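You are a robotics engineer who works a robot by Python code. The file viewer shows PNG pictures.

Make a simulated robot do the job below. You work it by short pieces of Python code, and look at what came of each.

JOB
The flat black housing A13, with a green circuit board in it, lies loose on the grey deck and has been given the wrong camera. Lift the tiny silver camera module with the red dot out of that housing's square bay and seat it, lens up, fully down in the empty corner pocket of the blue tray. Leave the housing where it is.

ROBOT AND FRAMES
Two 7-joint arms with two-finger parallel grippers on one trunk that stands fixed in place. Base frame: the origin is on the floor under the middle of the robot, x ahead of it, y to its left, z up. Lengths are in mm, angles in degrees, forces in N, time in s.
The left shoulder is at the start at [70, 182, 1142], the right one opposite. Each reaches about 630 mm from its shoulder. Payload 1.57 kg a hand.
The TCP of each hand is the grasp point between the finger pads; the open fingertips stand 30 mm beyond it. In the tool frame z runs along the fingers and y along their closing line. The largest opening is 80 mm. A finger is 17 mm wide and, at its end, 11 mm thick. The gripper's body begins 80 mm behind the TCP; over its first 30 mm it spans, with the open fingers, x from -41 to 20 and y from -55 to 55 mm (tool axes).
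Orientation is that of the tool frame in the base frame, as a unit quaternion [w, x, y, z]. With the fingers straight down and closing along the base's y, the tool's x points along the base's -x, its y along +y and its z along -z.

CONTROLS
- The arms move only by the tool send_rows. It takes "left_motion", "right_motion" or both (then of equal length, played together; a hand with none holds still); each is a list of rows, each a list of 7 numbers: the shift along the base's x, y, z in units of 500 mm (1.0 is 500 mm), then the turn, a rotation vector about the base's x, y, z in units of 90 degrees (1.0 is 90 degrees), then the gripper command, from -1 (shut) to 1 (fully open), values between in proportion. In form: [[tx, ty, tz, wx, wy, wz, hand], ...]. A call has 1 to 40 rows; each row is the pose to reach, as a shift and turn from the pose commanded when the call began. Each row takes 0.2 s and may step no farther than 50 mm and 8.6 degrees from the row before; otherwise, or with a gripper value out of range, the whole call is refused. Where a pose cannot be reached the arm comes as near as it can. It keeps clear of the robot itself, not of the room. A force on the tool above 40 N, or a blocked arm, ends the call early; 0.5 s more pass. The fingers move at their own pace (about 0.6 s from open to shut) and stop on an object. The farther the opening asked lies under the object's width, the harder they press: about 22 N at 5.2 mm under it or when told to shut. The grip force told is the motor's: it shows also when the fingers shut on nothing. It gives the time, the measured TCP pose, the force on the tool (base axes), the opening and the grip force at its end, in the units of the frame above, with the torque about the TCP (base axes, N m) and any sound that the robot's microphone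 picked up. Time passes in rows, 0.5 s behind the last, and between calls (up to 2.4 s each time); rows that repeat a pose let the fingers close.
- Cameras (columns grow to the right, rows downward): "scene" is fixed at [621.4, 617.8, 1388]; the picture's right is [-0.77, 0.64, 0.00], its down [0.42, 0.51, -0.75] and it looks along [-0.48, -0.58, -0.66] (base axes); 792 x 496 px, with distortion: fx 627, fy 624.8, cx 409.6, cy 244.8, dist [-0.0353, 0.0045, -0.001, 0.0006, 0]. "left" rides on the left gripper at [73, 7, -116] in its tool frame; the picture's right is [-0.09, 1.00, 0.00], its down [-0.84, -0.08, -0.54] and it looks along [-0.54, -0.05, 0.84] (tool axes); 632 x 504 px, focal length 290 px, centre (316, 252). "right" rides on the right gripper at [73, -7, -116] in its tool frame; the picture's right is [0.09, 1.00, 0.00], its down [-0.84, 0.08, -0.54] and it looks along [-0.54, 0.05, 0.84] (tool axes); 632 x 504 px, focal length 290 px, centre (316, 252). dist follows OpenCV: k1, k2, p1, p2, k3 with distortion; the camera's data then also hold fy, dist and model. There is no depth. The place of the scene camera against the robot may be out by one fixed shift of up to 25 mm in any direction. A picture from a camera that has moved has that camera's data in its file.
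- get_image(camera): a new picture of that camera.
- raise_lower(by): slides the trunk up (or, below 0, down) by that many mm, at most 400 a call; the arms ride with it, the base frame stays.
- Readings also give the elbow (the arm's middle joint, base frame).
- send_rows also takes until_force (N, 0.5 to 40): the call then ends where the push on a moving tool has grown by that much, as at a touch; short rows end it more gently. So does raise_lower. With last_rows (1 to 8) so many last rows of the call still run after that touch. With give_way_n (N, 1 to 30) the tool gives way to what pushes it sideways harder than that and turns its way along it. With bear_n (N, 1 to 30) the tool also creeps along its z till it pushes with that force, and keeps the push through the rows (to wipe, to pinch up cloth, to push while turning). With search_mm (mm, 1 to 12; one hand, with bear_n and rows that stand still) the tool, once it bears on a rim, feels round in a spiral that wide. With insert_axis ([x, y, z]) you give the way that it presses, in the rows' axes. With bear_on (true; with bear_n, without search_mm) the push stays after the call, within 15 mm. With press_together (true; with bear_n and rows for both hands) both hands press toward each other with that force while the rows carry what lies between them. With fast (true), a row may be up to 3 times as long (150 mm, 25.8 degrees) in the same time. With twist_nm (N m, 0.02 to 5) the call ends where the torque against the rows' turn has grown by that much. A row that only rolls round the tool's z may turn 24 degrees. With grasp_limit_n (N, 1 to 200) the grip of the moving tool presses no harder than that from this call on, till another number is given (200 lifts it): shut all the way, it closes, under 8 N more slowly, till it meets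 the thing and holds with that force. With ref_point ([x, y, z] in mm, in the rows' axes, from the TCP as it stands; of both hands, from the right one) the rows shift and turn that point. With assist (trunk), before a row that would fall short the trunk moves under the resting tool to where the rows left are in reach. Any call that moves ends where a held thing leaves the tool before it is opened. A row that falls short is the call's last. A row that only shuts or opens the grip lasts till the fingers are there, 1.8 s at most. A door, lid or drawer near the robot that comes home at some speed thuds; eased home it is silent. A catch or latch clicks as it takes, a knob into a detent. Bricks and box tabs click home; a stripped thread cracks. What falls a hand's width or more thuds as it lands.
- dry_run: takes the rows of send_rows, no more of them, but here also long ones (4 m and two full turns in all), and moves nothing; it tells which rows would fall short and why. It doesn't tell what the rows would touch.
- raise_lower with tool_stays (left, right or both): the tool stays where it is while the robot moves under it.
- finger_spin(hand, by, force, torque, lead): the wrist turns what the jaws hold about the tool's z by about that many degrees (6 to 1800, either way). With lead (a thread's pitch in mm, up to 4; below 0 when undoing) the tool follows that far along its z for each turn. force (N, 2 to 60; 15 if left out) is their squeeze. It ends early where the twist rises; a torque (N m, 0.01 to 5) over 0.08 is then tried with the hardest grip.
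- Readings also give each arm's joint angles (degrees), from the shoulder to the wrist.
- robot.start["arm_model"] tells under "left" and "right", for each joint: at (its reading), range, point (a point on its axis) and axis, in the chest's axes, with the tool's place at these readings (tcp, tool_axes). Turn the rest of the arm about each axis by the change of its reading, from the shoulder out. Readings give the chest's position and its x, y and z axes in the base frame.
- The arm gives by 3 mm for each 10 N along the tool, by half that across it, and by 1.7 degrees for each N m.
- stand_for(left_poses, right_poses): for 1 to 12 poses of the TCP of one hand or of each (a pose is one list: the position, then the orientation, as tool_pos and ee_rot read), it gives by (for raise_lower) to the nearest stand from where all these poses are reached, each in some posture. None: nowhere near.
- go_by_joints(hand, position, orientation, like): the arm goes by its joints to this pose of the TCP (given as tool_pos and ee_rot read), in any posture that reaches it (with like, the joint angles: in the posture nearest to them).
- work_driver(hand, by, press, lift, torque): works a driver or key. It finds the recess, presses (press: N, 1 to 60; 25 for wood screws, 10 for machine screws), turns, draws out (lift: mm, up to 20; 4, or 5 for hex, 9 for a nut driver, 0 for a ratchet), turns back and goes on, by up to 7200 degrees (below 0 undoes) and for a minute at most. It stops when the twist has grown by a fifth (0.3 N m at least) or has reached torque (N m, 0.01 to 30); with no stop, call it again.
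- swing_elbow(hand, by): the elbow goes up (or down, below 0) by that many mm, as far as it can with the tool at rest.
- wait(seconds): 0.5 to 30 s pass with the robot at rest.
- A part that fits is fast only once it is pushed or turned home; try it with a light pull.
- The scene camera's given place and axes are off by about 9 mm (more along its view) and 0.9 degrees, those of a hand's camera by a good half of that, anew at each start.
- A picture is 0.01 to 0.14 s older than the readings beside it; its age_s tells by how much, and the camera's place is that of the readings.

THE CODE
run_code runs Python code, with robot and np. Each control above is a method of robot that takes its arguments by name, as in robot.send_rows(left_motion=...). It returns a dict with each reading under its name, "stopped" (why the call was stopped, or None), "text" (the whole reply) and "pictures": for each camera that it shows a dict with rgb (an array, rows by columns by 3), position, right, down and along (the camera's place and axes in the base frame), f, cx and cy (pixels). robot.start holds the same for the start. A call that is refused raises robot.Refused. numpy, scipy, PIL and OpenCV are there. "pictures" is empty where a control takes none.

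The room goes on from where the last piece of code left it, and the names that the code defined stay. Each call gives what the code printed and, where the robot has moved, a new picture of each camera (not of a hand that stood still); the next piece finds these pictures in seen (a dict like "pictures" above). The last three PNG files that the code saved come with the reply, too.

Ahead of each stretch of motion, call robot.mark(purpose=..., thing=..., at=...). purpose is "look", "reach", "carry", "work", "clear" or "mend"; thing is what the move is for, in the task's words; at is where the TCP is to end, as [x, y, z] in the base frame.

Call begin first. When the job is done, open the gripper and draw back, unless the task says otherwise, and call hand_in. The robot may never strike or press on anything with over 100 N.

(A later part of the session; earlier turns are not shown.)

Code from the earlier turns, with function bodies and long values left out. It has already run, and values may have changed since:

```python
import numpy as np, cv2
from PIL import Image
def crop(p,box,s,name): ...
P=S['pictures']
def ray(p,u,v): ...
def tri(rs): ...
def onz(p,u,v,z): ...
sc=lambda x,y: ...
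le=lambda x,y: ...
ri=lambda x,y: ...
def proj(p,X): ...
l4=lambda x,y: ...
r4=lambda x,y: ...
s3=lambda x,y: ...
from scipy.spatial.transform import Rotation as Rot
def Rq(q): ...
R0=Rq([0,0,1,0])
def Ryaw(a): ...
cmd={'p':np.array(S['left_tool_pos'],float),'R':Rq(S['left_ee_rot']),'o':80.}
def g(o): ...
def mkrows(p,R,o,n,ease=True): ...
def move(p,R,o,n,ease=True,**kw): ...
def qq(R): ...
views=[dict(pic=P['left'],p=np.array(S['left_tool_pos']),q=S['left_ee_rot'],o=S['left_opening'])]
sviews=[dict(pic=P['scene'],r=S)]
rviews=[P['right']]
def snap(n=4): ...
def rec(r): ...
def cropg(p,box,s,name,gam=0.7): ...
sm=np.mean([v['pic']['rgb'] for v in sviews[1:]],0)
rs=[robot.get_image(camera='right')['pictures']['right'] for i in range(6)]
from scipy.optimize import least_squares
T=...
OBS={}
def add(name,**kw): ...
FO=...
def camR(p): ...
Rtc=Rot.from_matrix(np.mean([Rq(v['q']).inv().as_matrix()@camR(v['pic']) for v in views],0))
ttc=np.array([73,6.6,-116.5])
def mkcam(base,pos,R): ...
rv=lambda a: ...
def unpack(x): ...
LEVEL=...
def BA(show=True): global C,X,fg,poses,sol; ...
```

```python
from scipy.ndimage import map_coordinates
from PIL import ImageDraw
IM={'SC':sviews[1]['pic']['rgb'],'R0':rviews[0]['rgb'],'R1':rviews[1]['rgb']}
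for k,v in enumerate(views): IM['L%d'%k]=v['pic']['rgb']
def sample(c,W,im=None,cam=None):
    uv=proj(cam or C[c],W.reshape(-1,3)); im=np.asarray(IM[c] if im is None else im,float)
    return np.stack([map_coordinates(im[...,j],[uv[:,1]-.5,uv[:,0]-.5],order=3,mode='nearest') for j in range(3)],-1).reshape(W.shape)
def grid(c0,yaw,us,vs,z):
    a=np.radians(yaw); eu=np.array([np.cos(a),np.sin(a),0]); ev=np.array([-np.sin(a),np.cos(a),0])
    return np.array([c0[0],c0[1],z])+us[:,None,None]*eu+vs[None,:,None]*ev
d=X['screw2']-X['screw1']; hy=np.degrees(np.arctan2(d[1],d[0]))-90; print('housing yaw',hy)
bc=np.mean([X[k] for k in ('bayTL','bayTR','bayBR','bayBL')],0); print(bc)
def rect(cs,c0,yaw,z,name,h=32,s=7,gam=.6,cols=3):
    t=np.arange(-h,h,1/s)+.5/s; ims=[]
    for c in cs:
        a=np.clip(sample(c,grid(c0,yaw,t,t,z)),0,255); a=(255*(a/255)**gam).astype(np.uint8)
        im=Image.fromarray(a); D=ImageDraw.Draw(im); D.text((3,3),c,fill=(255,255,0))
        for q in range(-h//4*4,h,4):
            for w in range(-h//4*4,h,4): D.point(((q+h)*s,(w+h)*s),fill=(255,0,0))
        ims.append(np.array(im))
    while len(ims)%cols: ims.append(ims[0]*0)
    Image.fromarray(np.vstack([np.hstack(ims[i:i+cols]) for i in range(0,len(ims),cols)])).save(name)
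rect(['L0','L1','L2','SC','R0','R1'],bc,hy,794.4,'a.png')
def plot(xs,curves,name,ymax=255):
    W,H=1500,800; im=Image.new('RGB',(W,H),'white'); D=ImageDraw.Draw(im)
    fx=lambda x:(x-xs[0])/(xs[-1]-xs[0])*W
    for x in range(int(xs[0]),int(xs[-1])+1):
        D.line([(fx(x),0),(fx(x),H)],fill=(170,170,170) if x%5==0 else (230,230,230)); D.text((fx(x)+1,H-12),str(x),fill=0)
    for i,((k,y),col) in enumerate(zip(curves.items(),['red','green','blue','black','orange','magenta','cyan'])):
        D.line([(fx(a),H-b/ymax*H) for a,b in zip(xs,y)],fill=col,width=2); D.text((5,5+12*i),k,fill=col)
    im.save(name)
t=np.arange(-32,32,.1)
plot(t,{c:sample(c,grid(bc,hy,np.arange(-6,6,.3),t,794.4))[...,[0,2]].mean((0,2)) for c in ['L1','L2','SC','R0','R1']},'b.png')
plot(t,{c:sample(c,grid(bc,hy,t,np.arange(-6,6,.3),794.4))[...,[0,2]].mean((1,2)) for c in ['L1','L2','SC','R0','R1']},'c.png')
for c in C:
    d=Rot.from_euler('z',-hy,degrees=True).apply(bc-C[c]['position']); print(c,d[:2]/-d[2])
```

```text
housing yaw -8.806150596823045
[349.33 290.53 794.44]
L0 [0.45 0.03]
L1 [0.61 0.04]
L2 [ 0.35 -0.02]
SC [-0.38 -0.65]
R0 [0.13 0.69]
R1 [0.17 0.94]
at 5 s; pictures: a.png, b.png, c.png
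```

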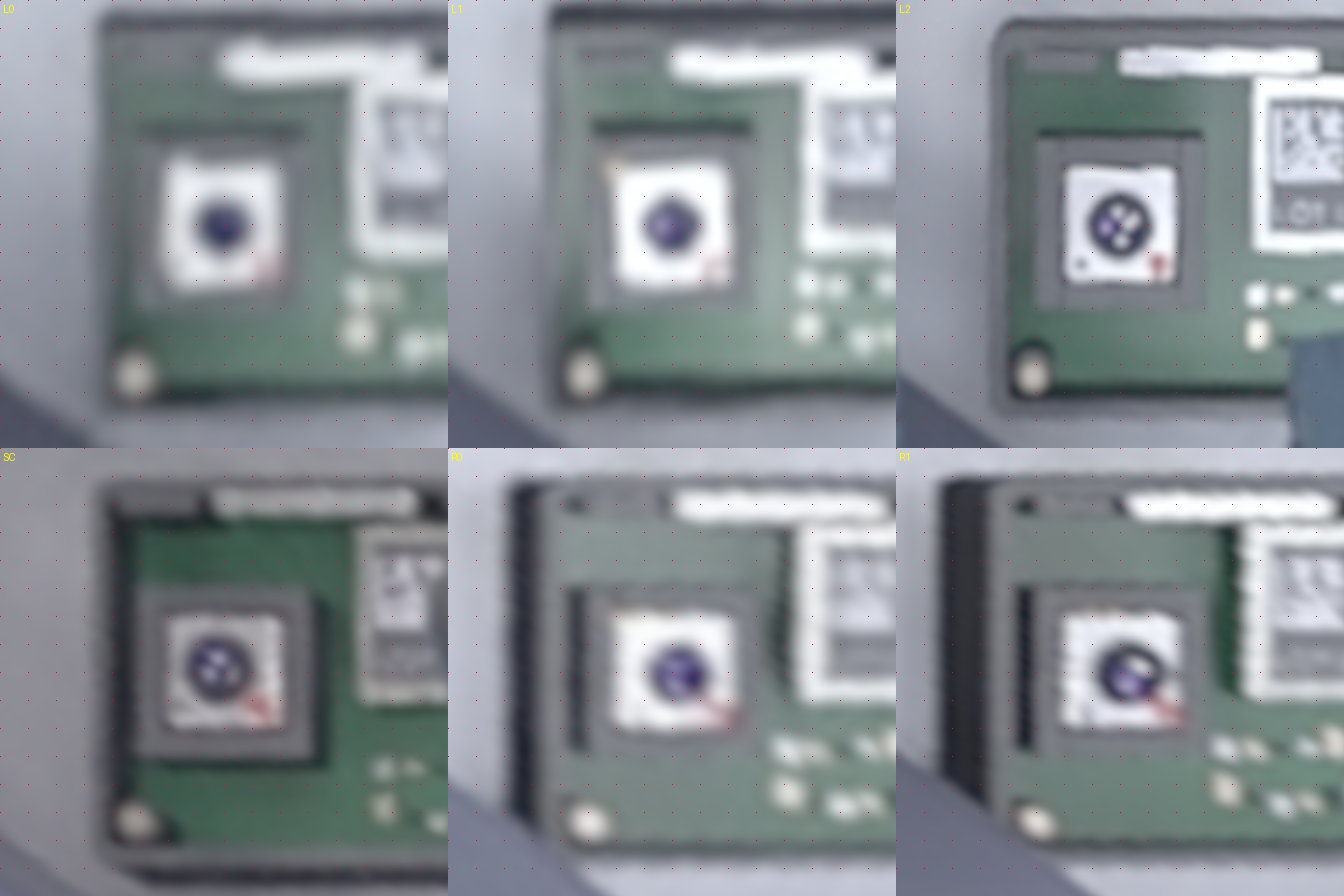

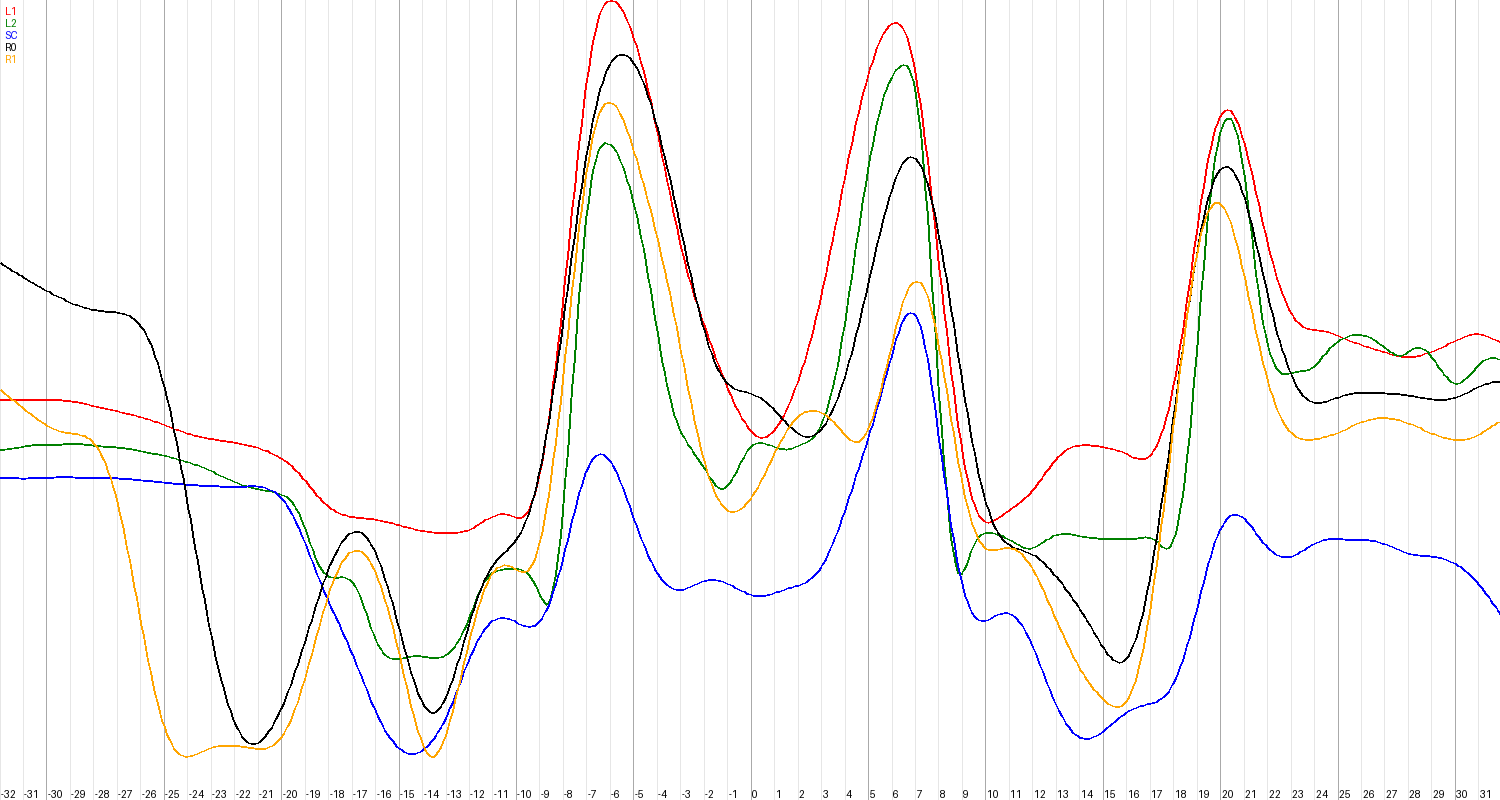

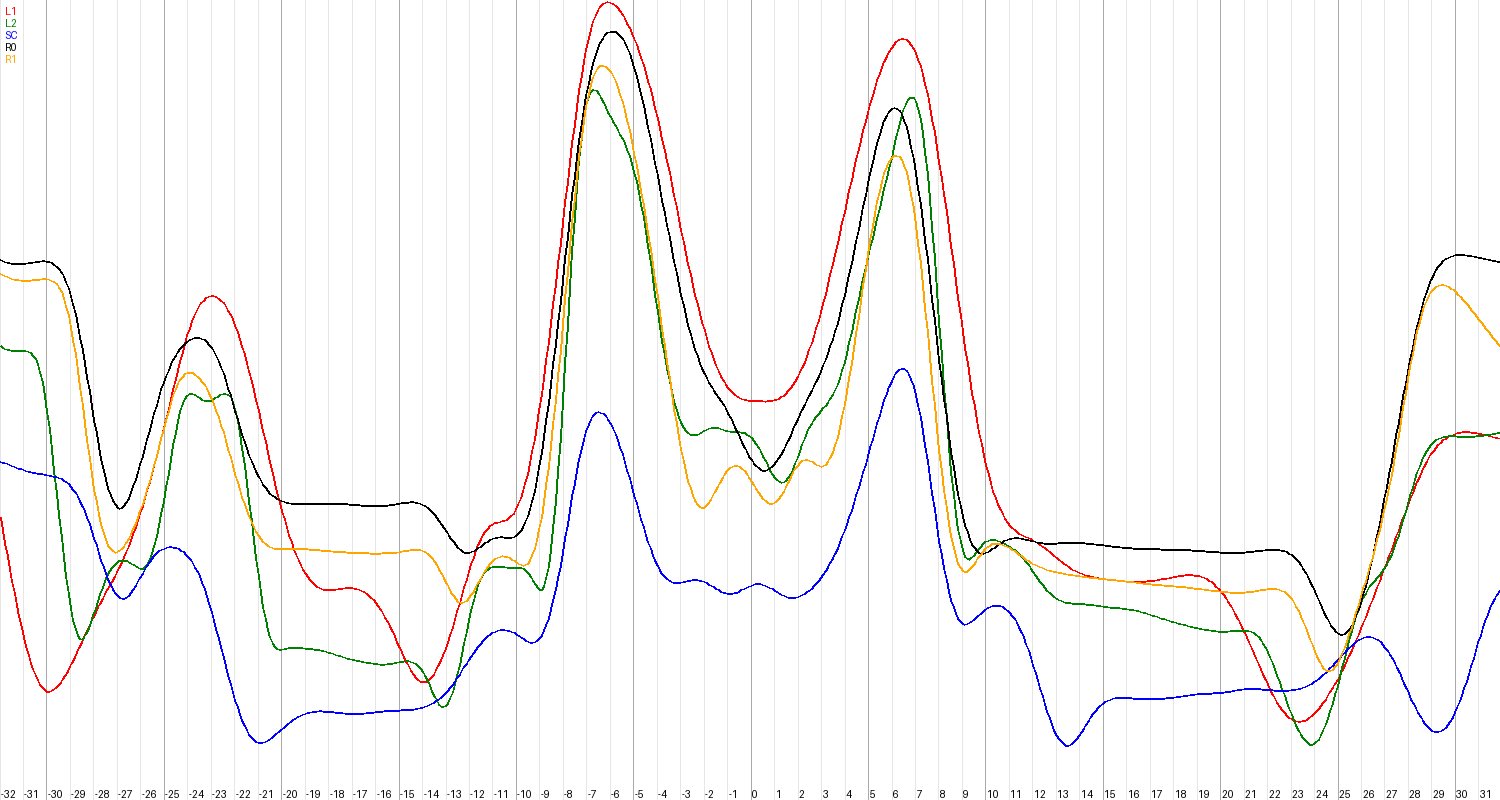

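```python
robot.mark(purpose='reach',thing='camera module with the red dot',at=[349.3,290.6,834])
rows=mkrows([350.3,290.7,833],Ryaw(-9.0),19.5,6)
for w in rows: w[6]=g(19.5)
r=robot.send_rows(left_motion=rows); cmd.update(p=np.array([350.3,290.7,833]),R=Ryaw(-9.0),o=19.5)
print(r['text'])
pic,sp=rec(r)
cropg(pic,(270,140,450,260),8,'a.png')
cropg(sp,(370,325,470,425),12,'b.png')
rp=robot.get_image(camera='right')['pictures']['right']
cropg(rp,(515,155,630,235),12,'c.png')
```

```text
time_s: 6.2
left_tool_pos: [349.2, 290.5, 835.1]
left_ee_rot: [-0.002, 0.075, 0.997, -0.001]
left_wrist_force: [0.9, -0.3, -0.5]
left_ft_torque: [0.04, 0.04, 0.01]
left_opening: 19.5
left_finger_force: 0.0
left_joint angles: [-38.3, 127.0, 21.6, 102.9, 115.3, -63.7, 17.5]
left_elbow: [170.8, 351.9, 1126.4]
right_tool_pos: [330.5, 12.1, 995.0]
right_ee_rot: [-0.001, 0.0, 1.0, 0.0]
right_wrist_force: [-0.2, 0.0, -0.1]
right_ft_torque: [0.0, 0.01, -0.01]
right_opening: 79.8
right_finger_force: 0.1
right_joint angles: [113.5, 1.1, -74.0, 72.3, -71.1, 111.6, -101.8]
right_elbow: [268.4, -164.7, 1121.3]
left joints allow a turn about the tool's z of: [190.0, -170.0]
trunk travel left (down, up): [-669.0, 271.0]
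chest position: [2.4, 0.9, 1031.8]
chest axes: [[1.0, 0.0, -0.0027], [0.0, 1.0, -0.0016], [0.0027, 0.0016, 1.0]]
3 [276.9 307.3 951.9]
at 6 s; pictures: scene, left, a.png, b.png, c.png
```

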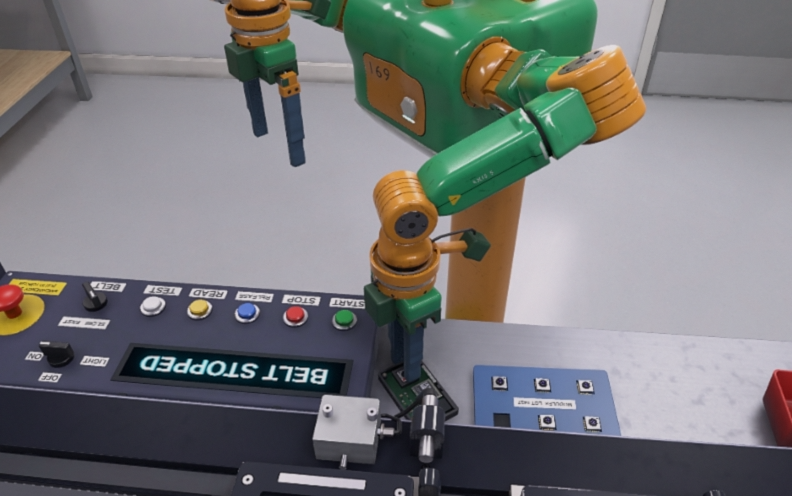

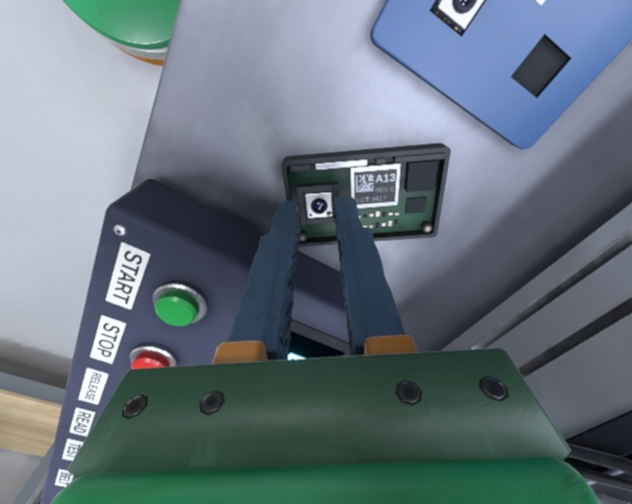

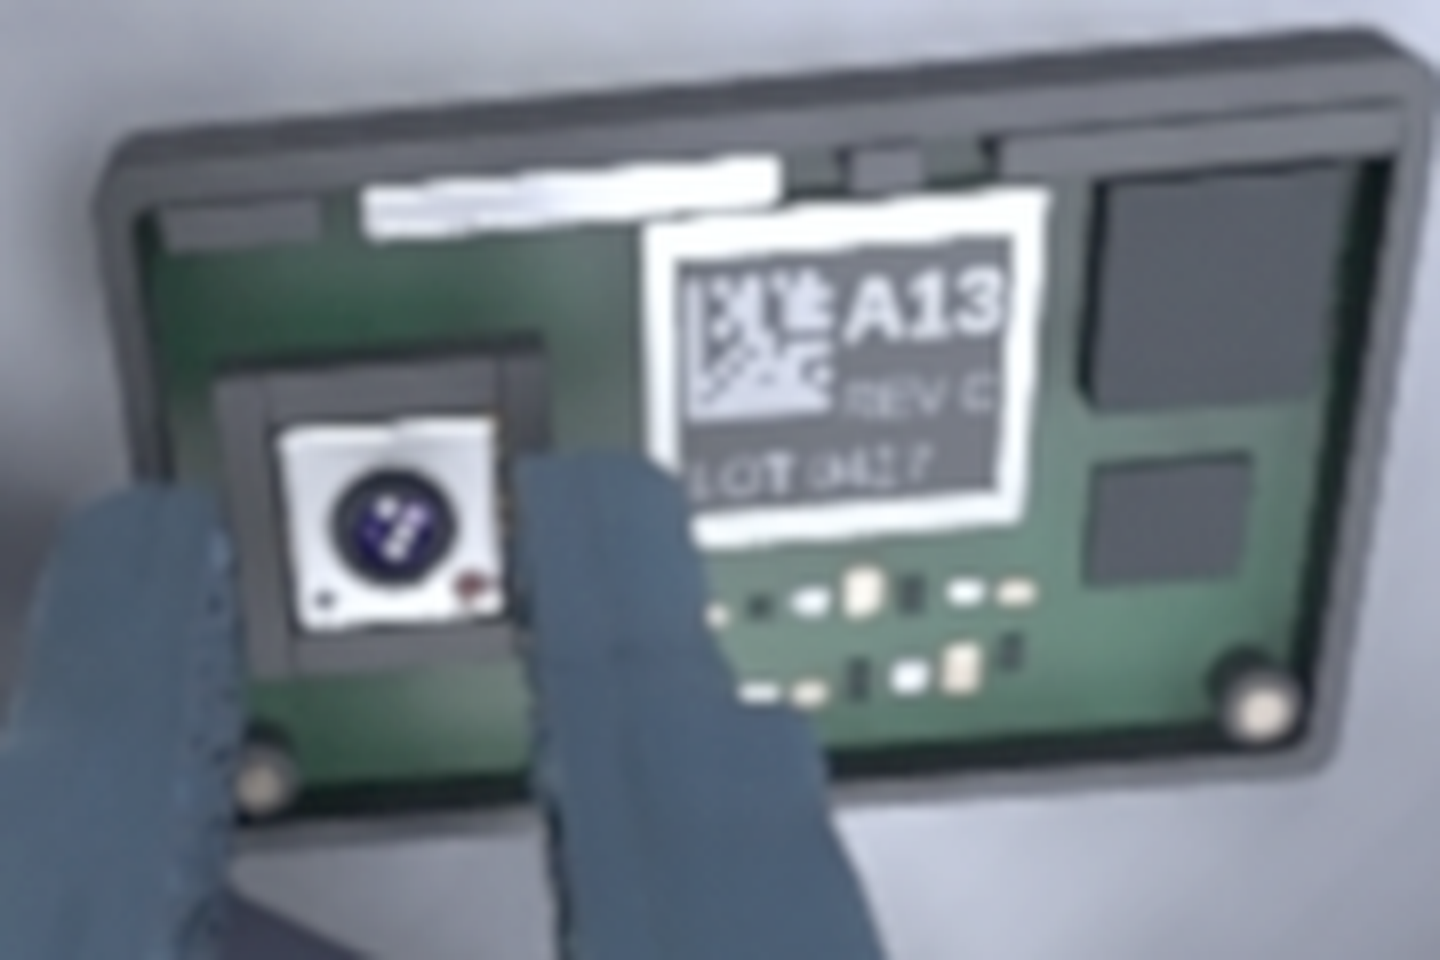

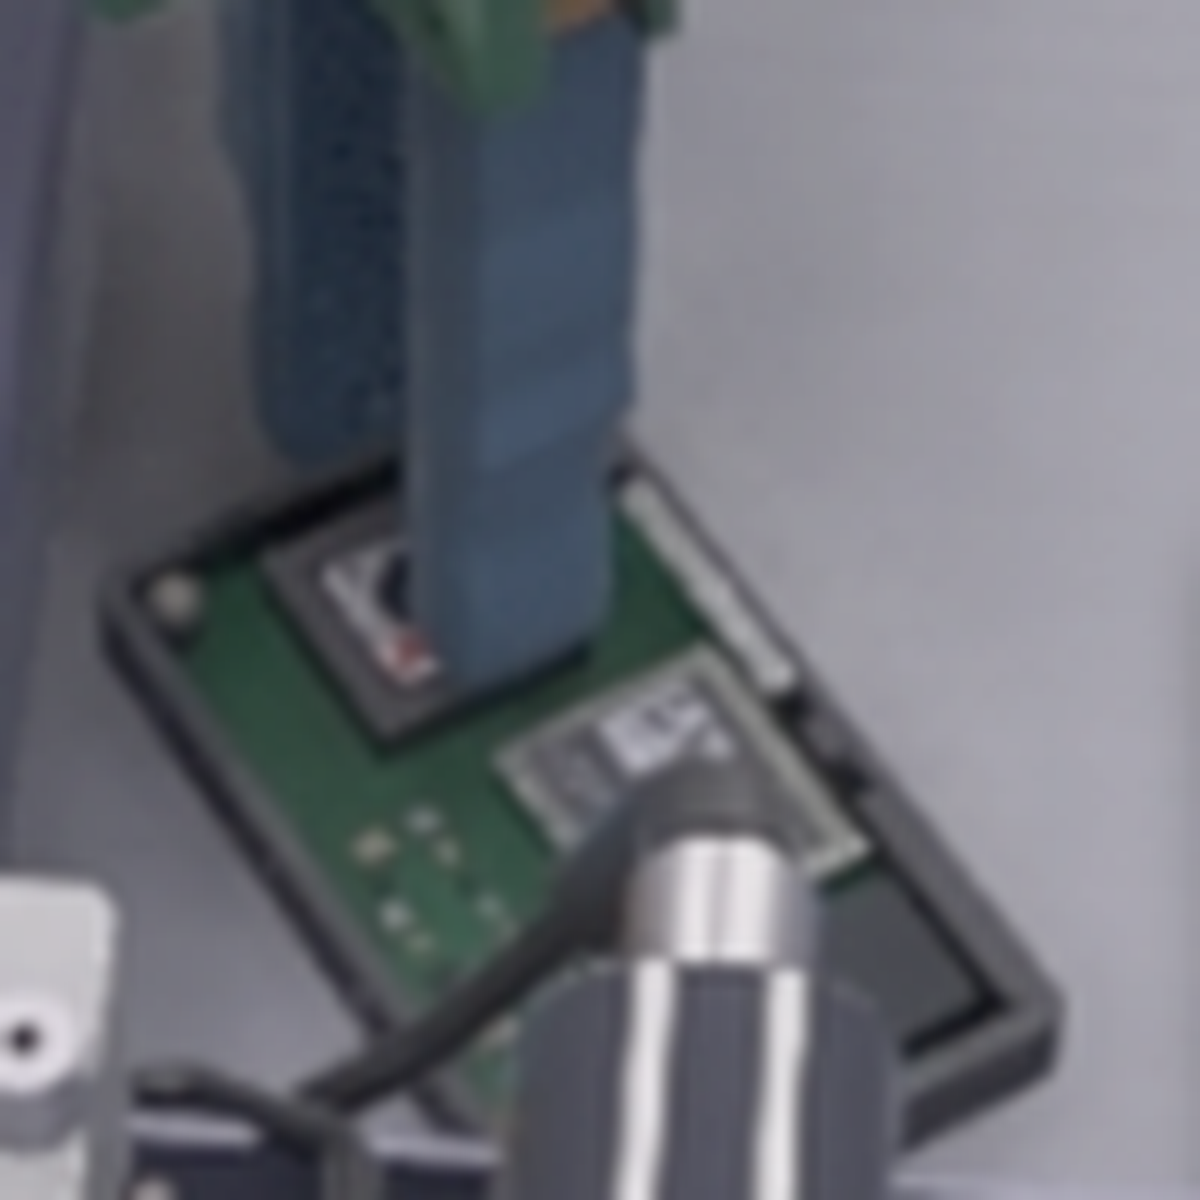

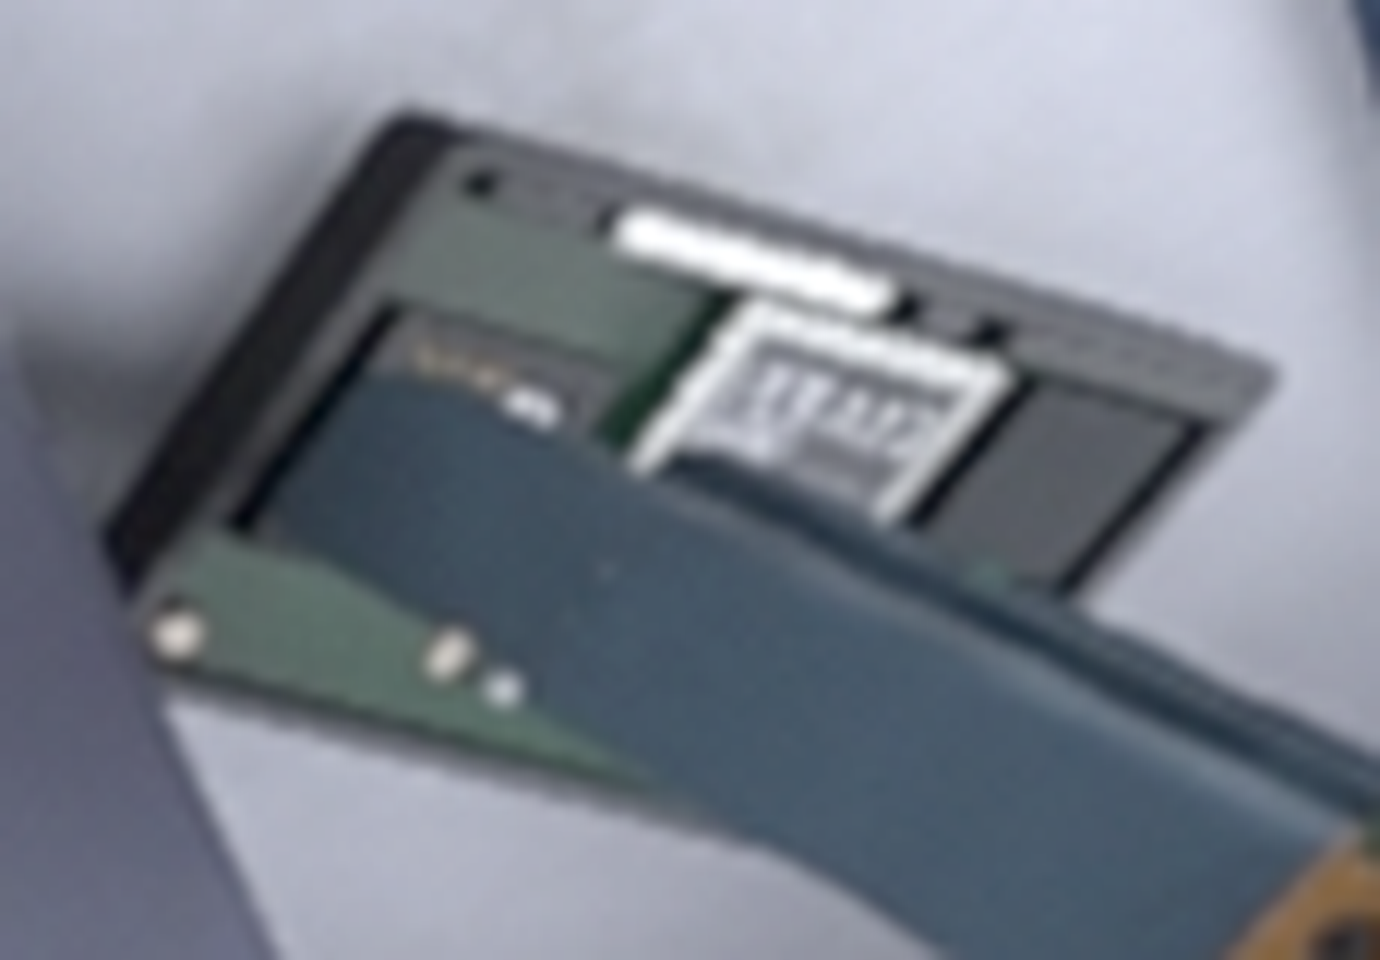

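```python
T['L3h']=('L3',270,140,8); T['L3']=('L3',0,0,1); IM['L3']=views[3]['pic']['rgb']
for k,u in dict(lens=(395,526),red=(471,587),sdot=(323,599),screw1=(262,786),screw2=(1263,712),bayTL=(214,378),bayTR=(549,352),shTL=(643,227),shTR=(1049,188),modBL=(299,632),modBR=(505,614)).items(): add(k,L3h=u)
add('psn',L3=(120,230))
FO+=[('L3',3,1,1,(270+517/8,140+458/8)),('L3',3,1,-1,(270+212/8,140+484/8)),('SC',3,-1,-1,(370+312/12,325+468/12))]
cropg(views[3]['pic'],(420,0,600,110),8,'a.png',1)
cropg(views[3]['pic'],(280,175,360,245),16,'b.png',.55)
```

```text
at 6 s; pictures: a.png, b.png
```

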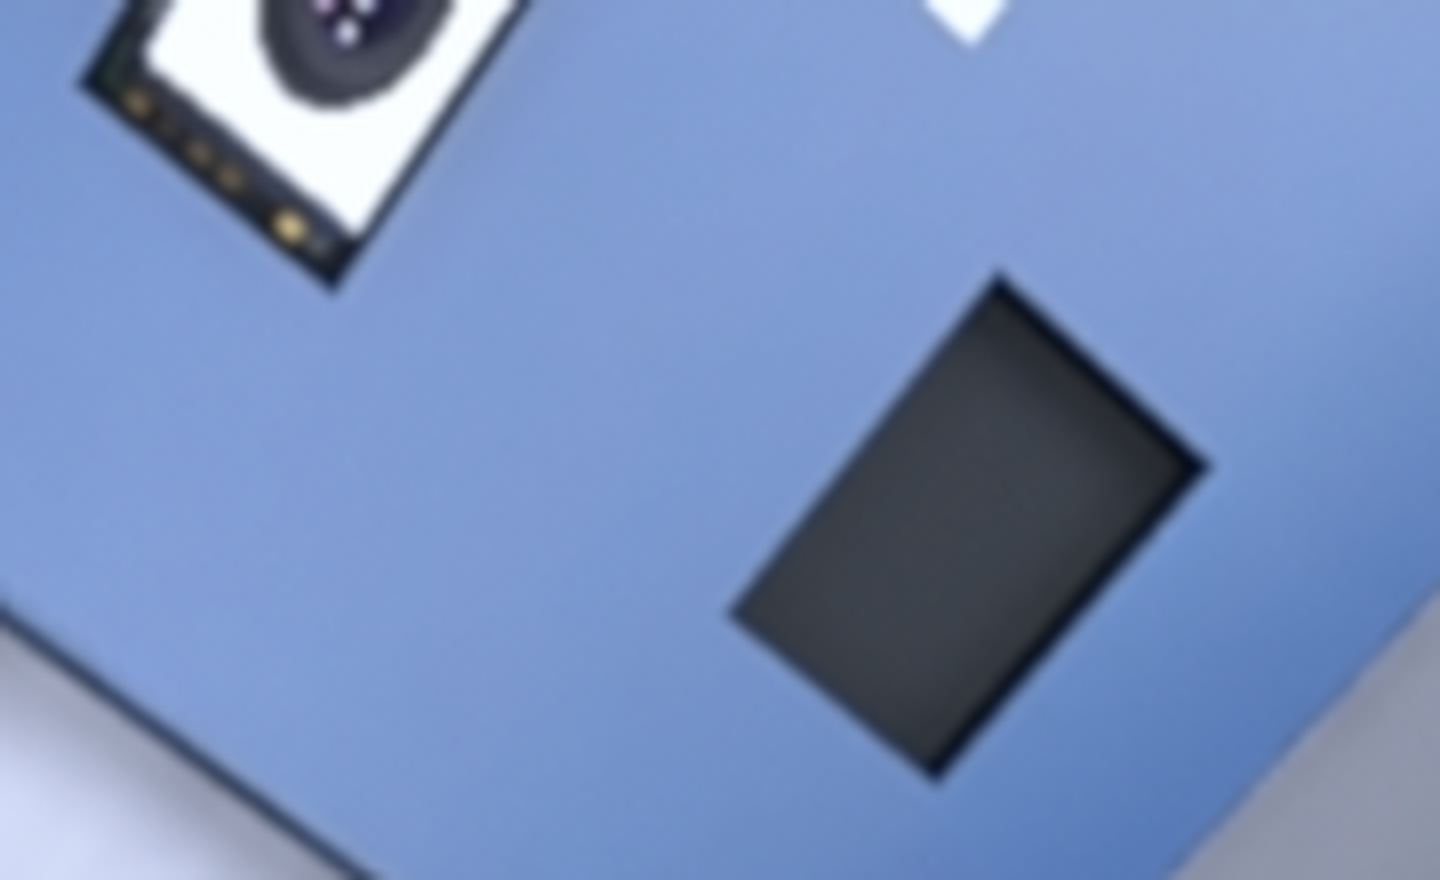

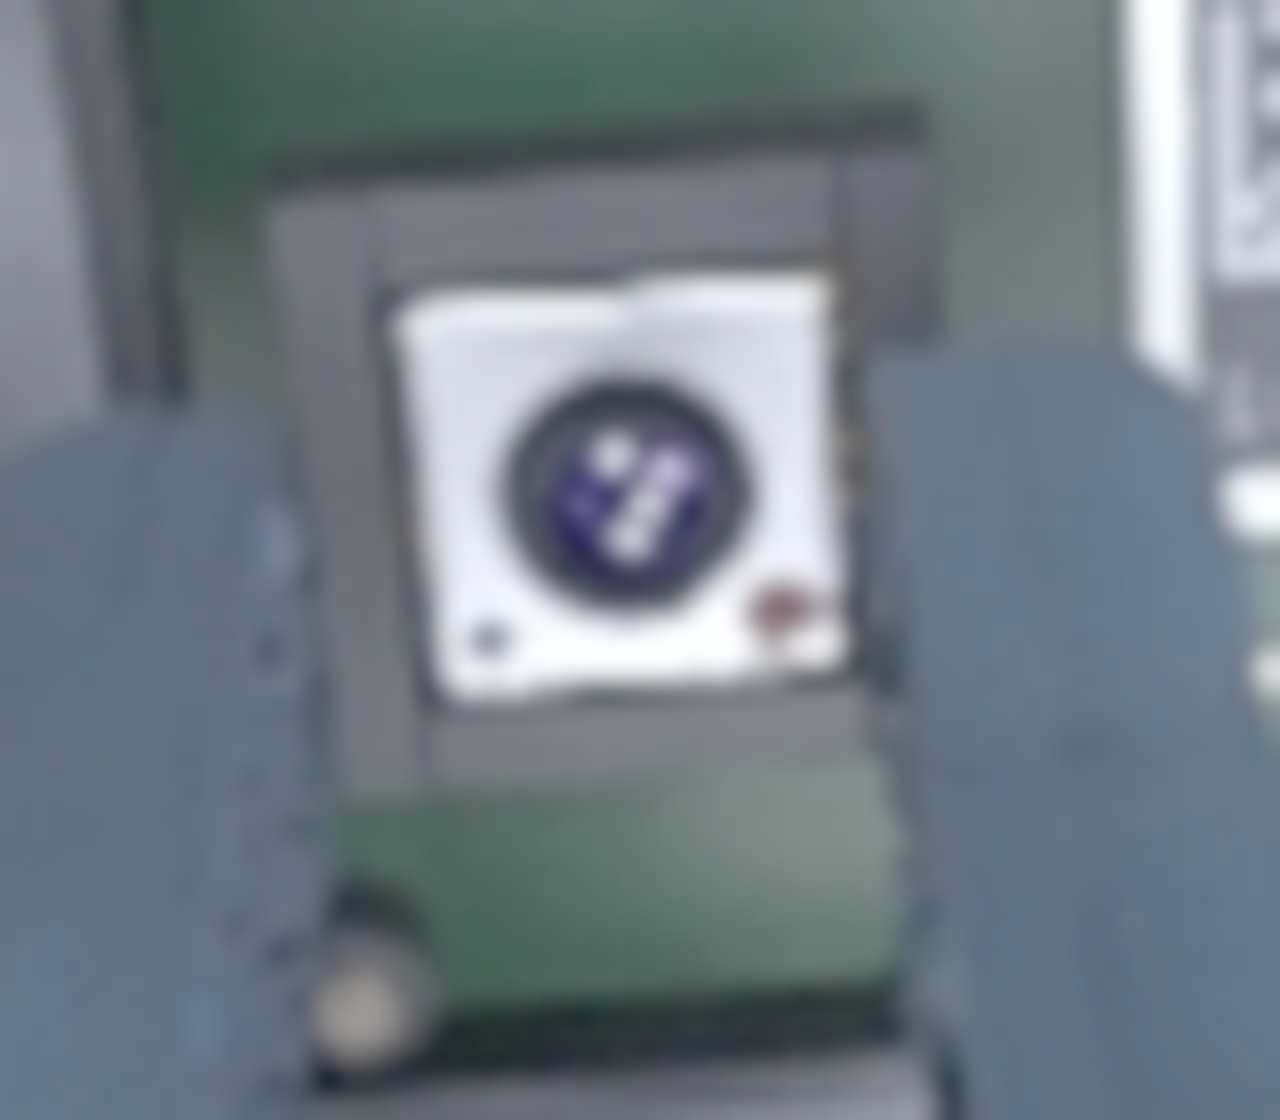

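```python
T['L3t']=('L3',420,0,8)
for k,u in dict(p0=(724,613),p1=(999,268),p2=(1213,466),p3=(937,787),ld=(971,49)).items(): add(k,L3t=u)
BA()
p,R,o=poses[3]
mc=np.array([onz(C['L3'],280+x/16,175+y/16,X['bayTL'][2]+h) for x,y,h in ((394,305,0),(836,270,0),(850,670,1),(440,705,1))])
print(R.inv().apply(mc-p), R.inv().apply(mc.mean(0)-p), R.inv().apply(X['lens']-p), mc.mean(0)-p)
print([R.inv().apply(X[k]-p) for k in ('screw1','screw2')])
```

```text
cost 61.51636143287163 403 he [-2.09 -0.29 -2.22  0.23 -0.66 -0.1 ] fg [-0.43  0.76 -0.03]
0 [-0.05  0.35  0.38  0.04 -0.01  0.05  0.04] [ 233.05  300.65 1091.98] vs cmd [-0.05  0.35  0.38] [-0.07 -0.01  0.05]
1 [ 0.85 -1.01  0.05 -0.07 -0.06  0.03 -0.  ] [232.75 300.59 982.25] vs cmd [-0.35  0.29  0.65] [-0.19 -0.06  0.03]
2 [-0.1   0.71 -0.17  0.01  0.03 -0.05  0.02] [345.4  290.11 890.93] vs cmd [-1.6   0.11  0.93] [ 0.12 -0.09 -8.08]
3 [-0.37 -0.5  -0.02 -0.   -0.01 -0.04 -0.01] [348.83 290.   835.08] vs cmd [-1.47 -0.7   2.08] [-0.12  0.22 -8.64]
[[14.94 24.03  9.96  0.02  0.11 -0.13]
 [-4.35  5.02 -5.9   0.55 -0.21  0.29]
 [-3.95  4.45 -6.46  0.45 -0.28  0.24]]
lens [349.74 291.11 795.27] {'L2': 0.1, 'SC': 0.3, 'L1': 0.3, 'L0': 0.2, 'R1': 0.4, 'R0': 0.3, 'L3': 0.2}
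red [356.05 295.64 795.25] {'L2': 0.2, 'SC': 0.2, 'L1': 0.3, 'L0': 0.4, 'R1': 0.2, 'L3': 0.2}
sdot [354.23 284.66 795.26] {'L2': 0.2, 'SC': 0.2, 'R1': 0.1, 'L3': 0.1}
screw1 [369.2  275.49 794.58] {'L2': 0.3, 'SC': 0.1, 'L1': 0.1, 'L0': 0.2, 'R1': 0.1, 'R0': 0.2, 'L3': 0.3}
screw2 [381.17 353.07 794.56] {'L2': 0.1, 'L1': 0.1, 'L0': 0.2, 'R0': 0.2, 'L3': 0.2}
capA [370.6  307.96 789.45] {'L2': 0.3, 'SC': 0.2, 'L1': 0.0, 'L0': 0.2, 'R1': 0.1}
capB [364.93 308.83 789.07] {'L2': 0.1, 'SC': 0.1, 'L1': 0.2, 'R1': 0.1}
bayTL [336.16 280.99 794.08] {'L2': 0.1, 'SC': 0.3, 'R1': 0.5, 'L3': 0.4}
bayTR [339.79 304.82 794.17] {'L2': 0.4, 'SC': 0.4, 'R1': 0.3, 'L3': 0.2}
bayBR [363.65 301.07 794.08] {'L2': 0.2, 'SC': 0.4}
bayBL [359.84 277.27 794.13] {'L2': 0.1, 'SC': 0.1, 'R1': 0.2}
modBR [358.89 297.6  794.93] {'L2': 0.3, 'SC': 0.3, 'L3': 0.1}
modBL [356.33 282.23 795.57] {'L2': 0.1, 'SC': 0.2, 'L3': 0.1}
shTL [332.6  312.91 793.03] {'L2': 0.3, 'SC': 0.5, 'R1': 0.6, 'L3': 0.5}
shTR [336.3  340.61 794.47] {'L2': 0.3, 'SC': 0.9, 'R1': 0.7, 'L3': 0.4}
shBL [356.79 309.29 793.26] {'L2': 0.1, 'SC': 0.1, 'R1': 0.1}
rimBL [374.45 268.54 794.09] {'L2': 0.1, 'SC': 0.1}
rimTL [319.8  276.95 794.12] {'L2': 0.1, 'SC': 0.3, 'R1': 0.1}
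rimTR [333.66 366.7  794.07] {'L2': 0.2, 'SC': 0.0, 'R1': 0.3}
la [275.17 394.48 793.71] {'SC': 0.1, 'L1': 0.5, 'L2': 0.2, 'L0': 0.3}
lb [223.66 442.51 793.68] {'SC': 0.1, 'L1': 0.1, 'L0': 0.1}
lc [232.27 451.56 793.67] {'SC': 0.5, 'L1': 0.1, 'L0': 0.2}
ld [283.68 403.57 793.71] {'SC': 0.1, 'L1': 0.5, 'L2': 0.1, 'L0': 0.5, 'L3': 0.2}
p0 [307.53 394.06 793.62] {'SC': 0.2, 'L2': 0.1, 'L0': 0.6, 'R0': 0.5, 'L3': 0.3}
p1 [294.01 406.76 793.65] {'SC': 0.1, 'L2': 0.1, 'L0': 0.4, 'R0': 0.5, 'L1': 0.2, 'L3': 0.2}
p2 [306.52 420.09 793.67] {'L2': 0.1, 'L0': 0.3, 'R0': 0.5, 'L1': 0.3, 'L3': 0.2}
p3 [320.16 407.58 793.67] {'L2': 0.1, 'L0': 0.3, 'R0': 0.2, 'L3': 0.2}
m1 [273.09 370.67 797.34] {'SC': 0.1, 'L2': 0.3, 'L1': 0.3, 'L0': 0.4, 'R0': 0.2}
m1dot [265.45 370.53 796.48] {'SC': 0.1, 'L2': 0.1, 'L1': 0.4}
m2 [236.72 404.57 797.37] {'SC': 0.2, 'L1': 0.4, 'L0': 0.1, 'R0': 0.3}
m3 [200.23 438.34 797.38] {'SC': 0.2, 'L1': 0.1, 'L0': 0.1}
m5 [270.4  441.14 797.35] {'SC': 0.1, 'L1': 0.2, 'L0': 0.3}
m6 [234.01 474.85 797.38] {'SC': 0.2, 'L1': 0.1, 'L0': 0.1}
m6dot [226.36 474.85 796.82] {'SC': 0.0, 'L1': 0.0}
psn [323.9  197.37 830.18] {'SC': 0.4, 'L0': 0.5, 'R0': 0.2, 'L2': 0.1, 'R1': 0.1, 'L3': 0.2}
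psf [434.44 307.94 829.75] {'L0': 0.1, 'R0': 0.6, 'L2': 0.1, 'L1': 0.2, 'R1': 0.4}
blockA [494.53 363.4  944.78] {'SC': 0.1, 'L0': 0.3, 'R0': 0.2}
blockB [467.76 390.61 944.89] {'SC': 0.0, 'L0': 0.6, 'R0': 0.5}
L0 0 1 1 [-0.08 -0.28]
L0 0 1 -1 [ 0.28 -0.15]
L0 0 -1 1 [-0.06 -0.41]
L2 2 1 1 [-0.18 -0.22]
L2 2 1 -1 [-0.02 -0.21]
SC 2 -1 -1 [0.19 0.2 ]
SC 2 1 -1 [ 0.15 -1.3 ]
SC 0 -1 -1 [ 0.06 -0.15]
SC 0 1 -1 [-0.22  0.02]
L3 3 1 1 [0.15 0.53]
L3 3 1 -1 [0.08 0.45]
SC 3 -1 -1 [-0.4   0.33]
[[ 6.72 -6.55 41.04]
 [ 6.65  9.56 41.  ]
 [-8.93  9.12 39.94]
 [-9.04 -6.51 39.98]] [-1.15  1.41 40.49] [-0.89  1.32 39.81] [  1.19   1.15 -40.5 ]
[array([-22.48, -11.2 ,  40.44]), array([-22.64,  67.3 ,  40.28])]
at 6 s; pictures: none, as the robot has not moved
```

```python
robot.mark(purpose='reach',thing='camera module with the red dot',at=[350,291.1,824])
zs=[-3.5,-6.5,-8.5,-9.5,-10.1,-10.6,-11.1,-11.6,-12.1,-12.6,-13.1,-13.6,-14]
rows=[[1.1*min(1,(i+1)/2)/500,1.2*min(1,(i+1)/2)/500,z/500,0,0,0,g(19.5)] for i,z in enumerate(zs)]
r=robot.send_rows(left_motion=rows,until_force=3)
print(r['text'])
cmd['p']=np.array(r['left_tool_pos'])
pic,sp=rec(r)
cropg(pic,(270,140,450,260),8,'a.png')
cropg(sp,(370,325,470,425),10,'b.png')
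rp=robot.get_image(camera='right')['pictures']['right']
cropg(rp,(515,155,630,235),10,'c.png')
```

```text
time_s: 8.2
left_tool_pos: [350.1, 290.9, 827.1]
left_ee_rot: [-0.001, 0.075, 0.997, -0.001]
left_wrist_force: [-0.5, 0.0, 1.7]
left_ft_torque: [-0.05, 0.04, -0.02]
left_opening: 19.6
left_finger_force: 0.2
left_joint angles: [-40.7, 127.1, 21.6, 102.2, 114.6, -61.8, 17.3]
left_elbow: [175.8, 349.9, 1125.4]
right_tool_pos: [330.1, 12.1, 995.0]
right_ee_rot: [-0.001, 0.0, 1.0, 0.0]
right_wrist_force: [0.4, -0.9, 0.3]
right_ft_torque: [0.0, 0.04, -0.01]
right_opening: 79.8
right_finger_force: 0.0
right_joint angles: [113.5, 1.0, -74.0, 72.2, -71.2, 111.6, -101.9]
right_elbow: [266.3, -166.0, 1124.6]
left joints allow a turn about the tool's z of: [190.0, -170.0]
trunk travel left (down, up): [-669.0, 271.0]
chest position: [1.8, 0.7, 1031.8]
chest axes: [[1.0, 0.0001, -0.0021], [-0.0001, 1.0, -0.0014], [0.0021, 0.0014, 1.0]]
stopped in row 7 (left hand): the force on the tool changed by as much as was asked; the commanded pose now lies on the row's line, as far along as the tool got
4 [280.3 309.5 941.5]
at 8 s; pictures: scene, left, a.png, b.png, c.png
```

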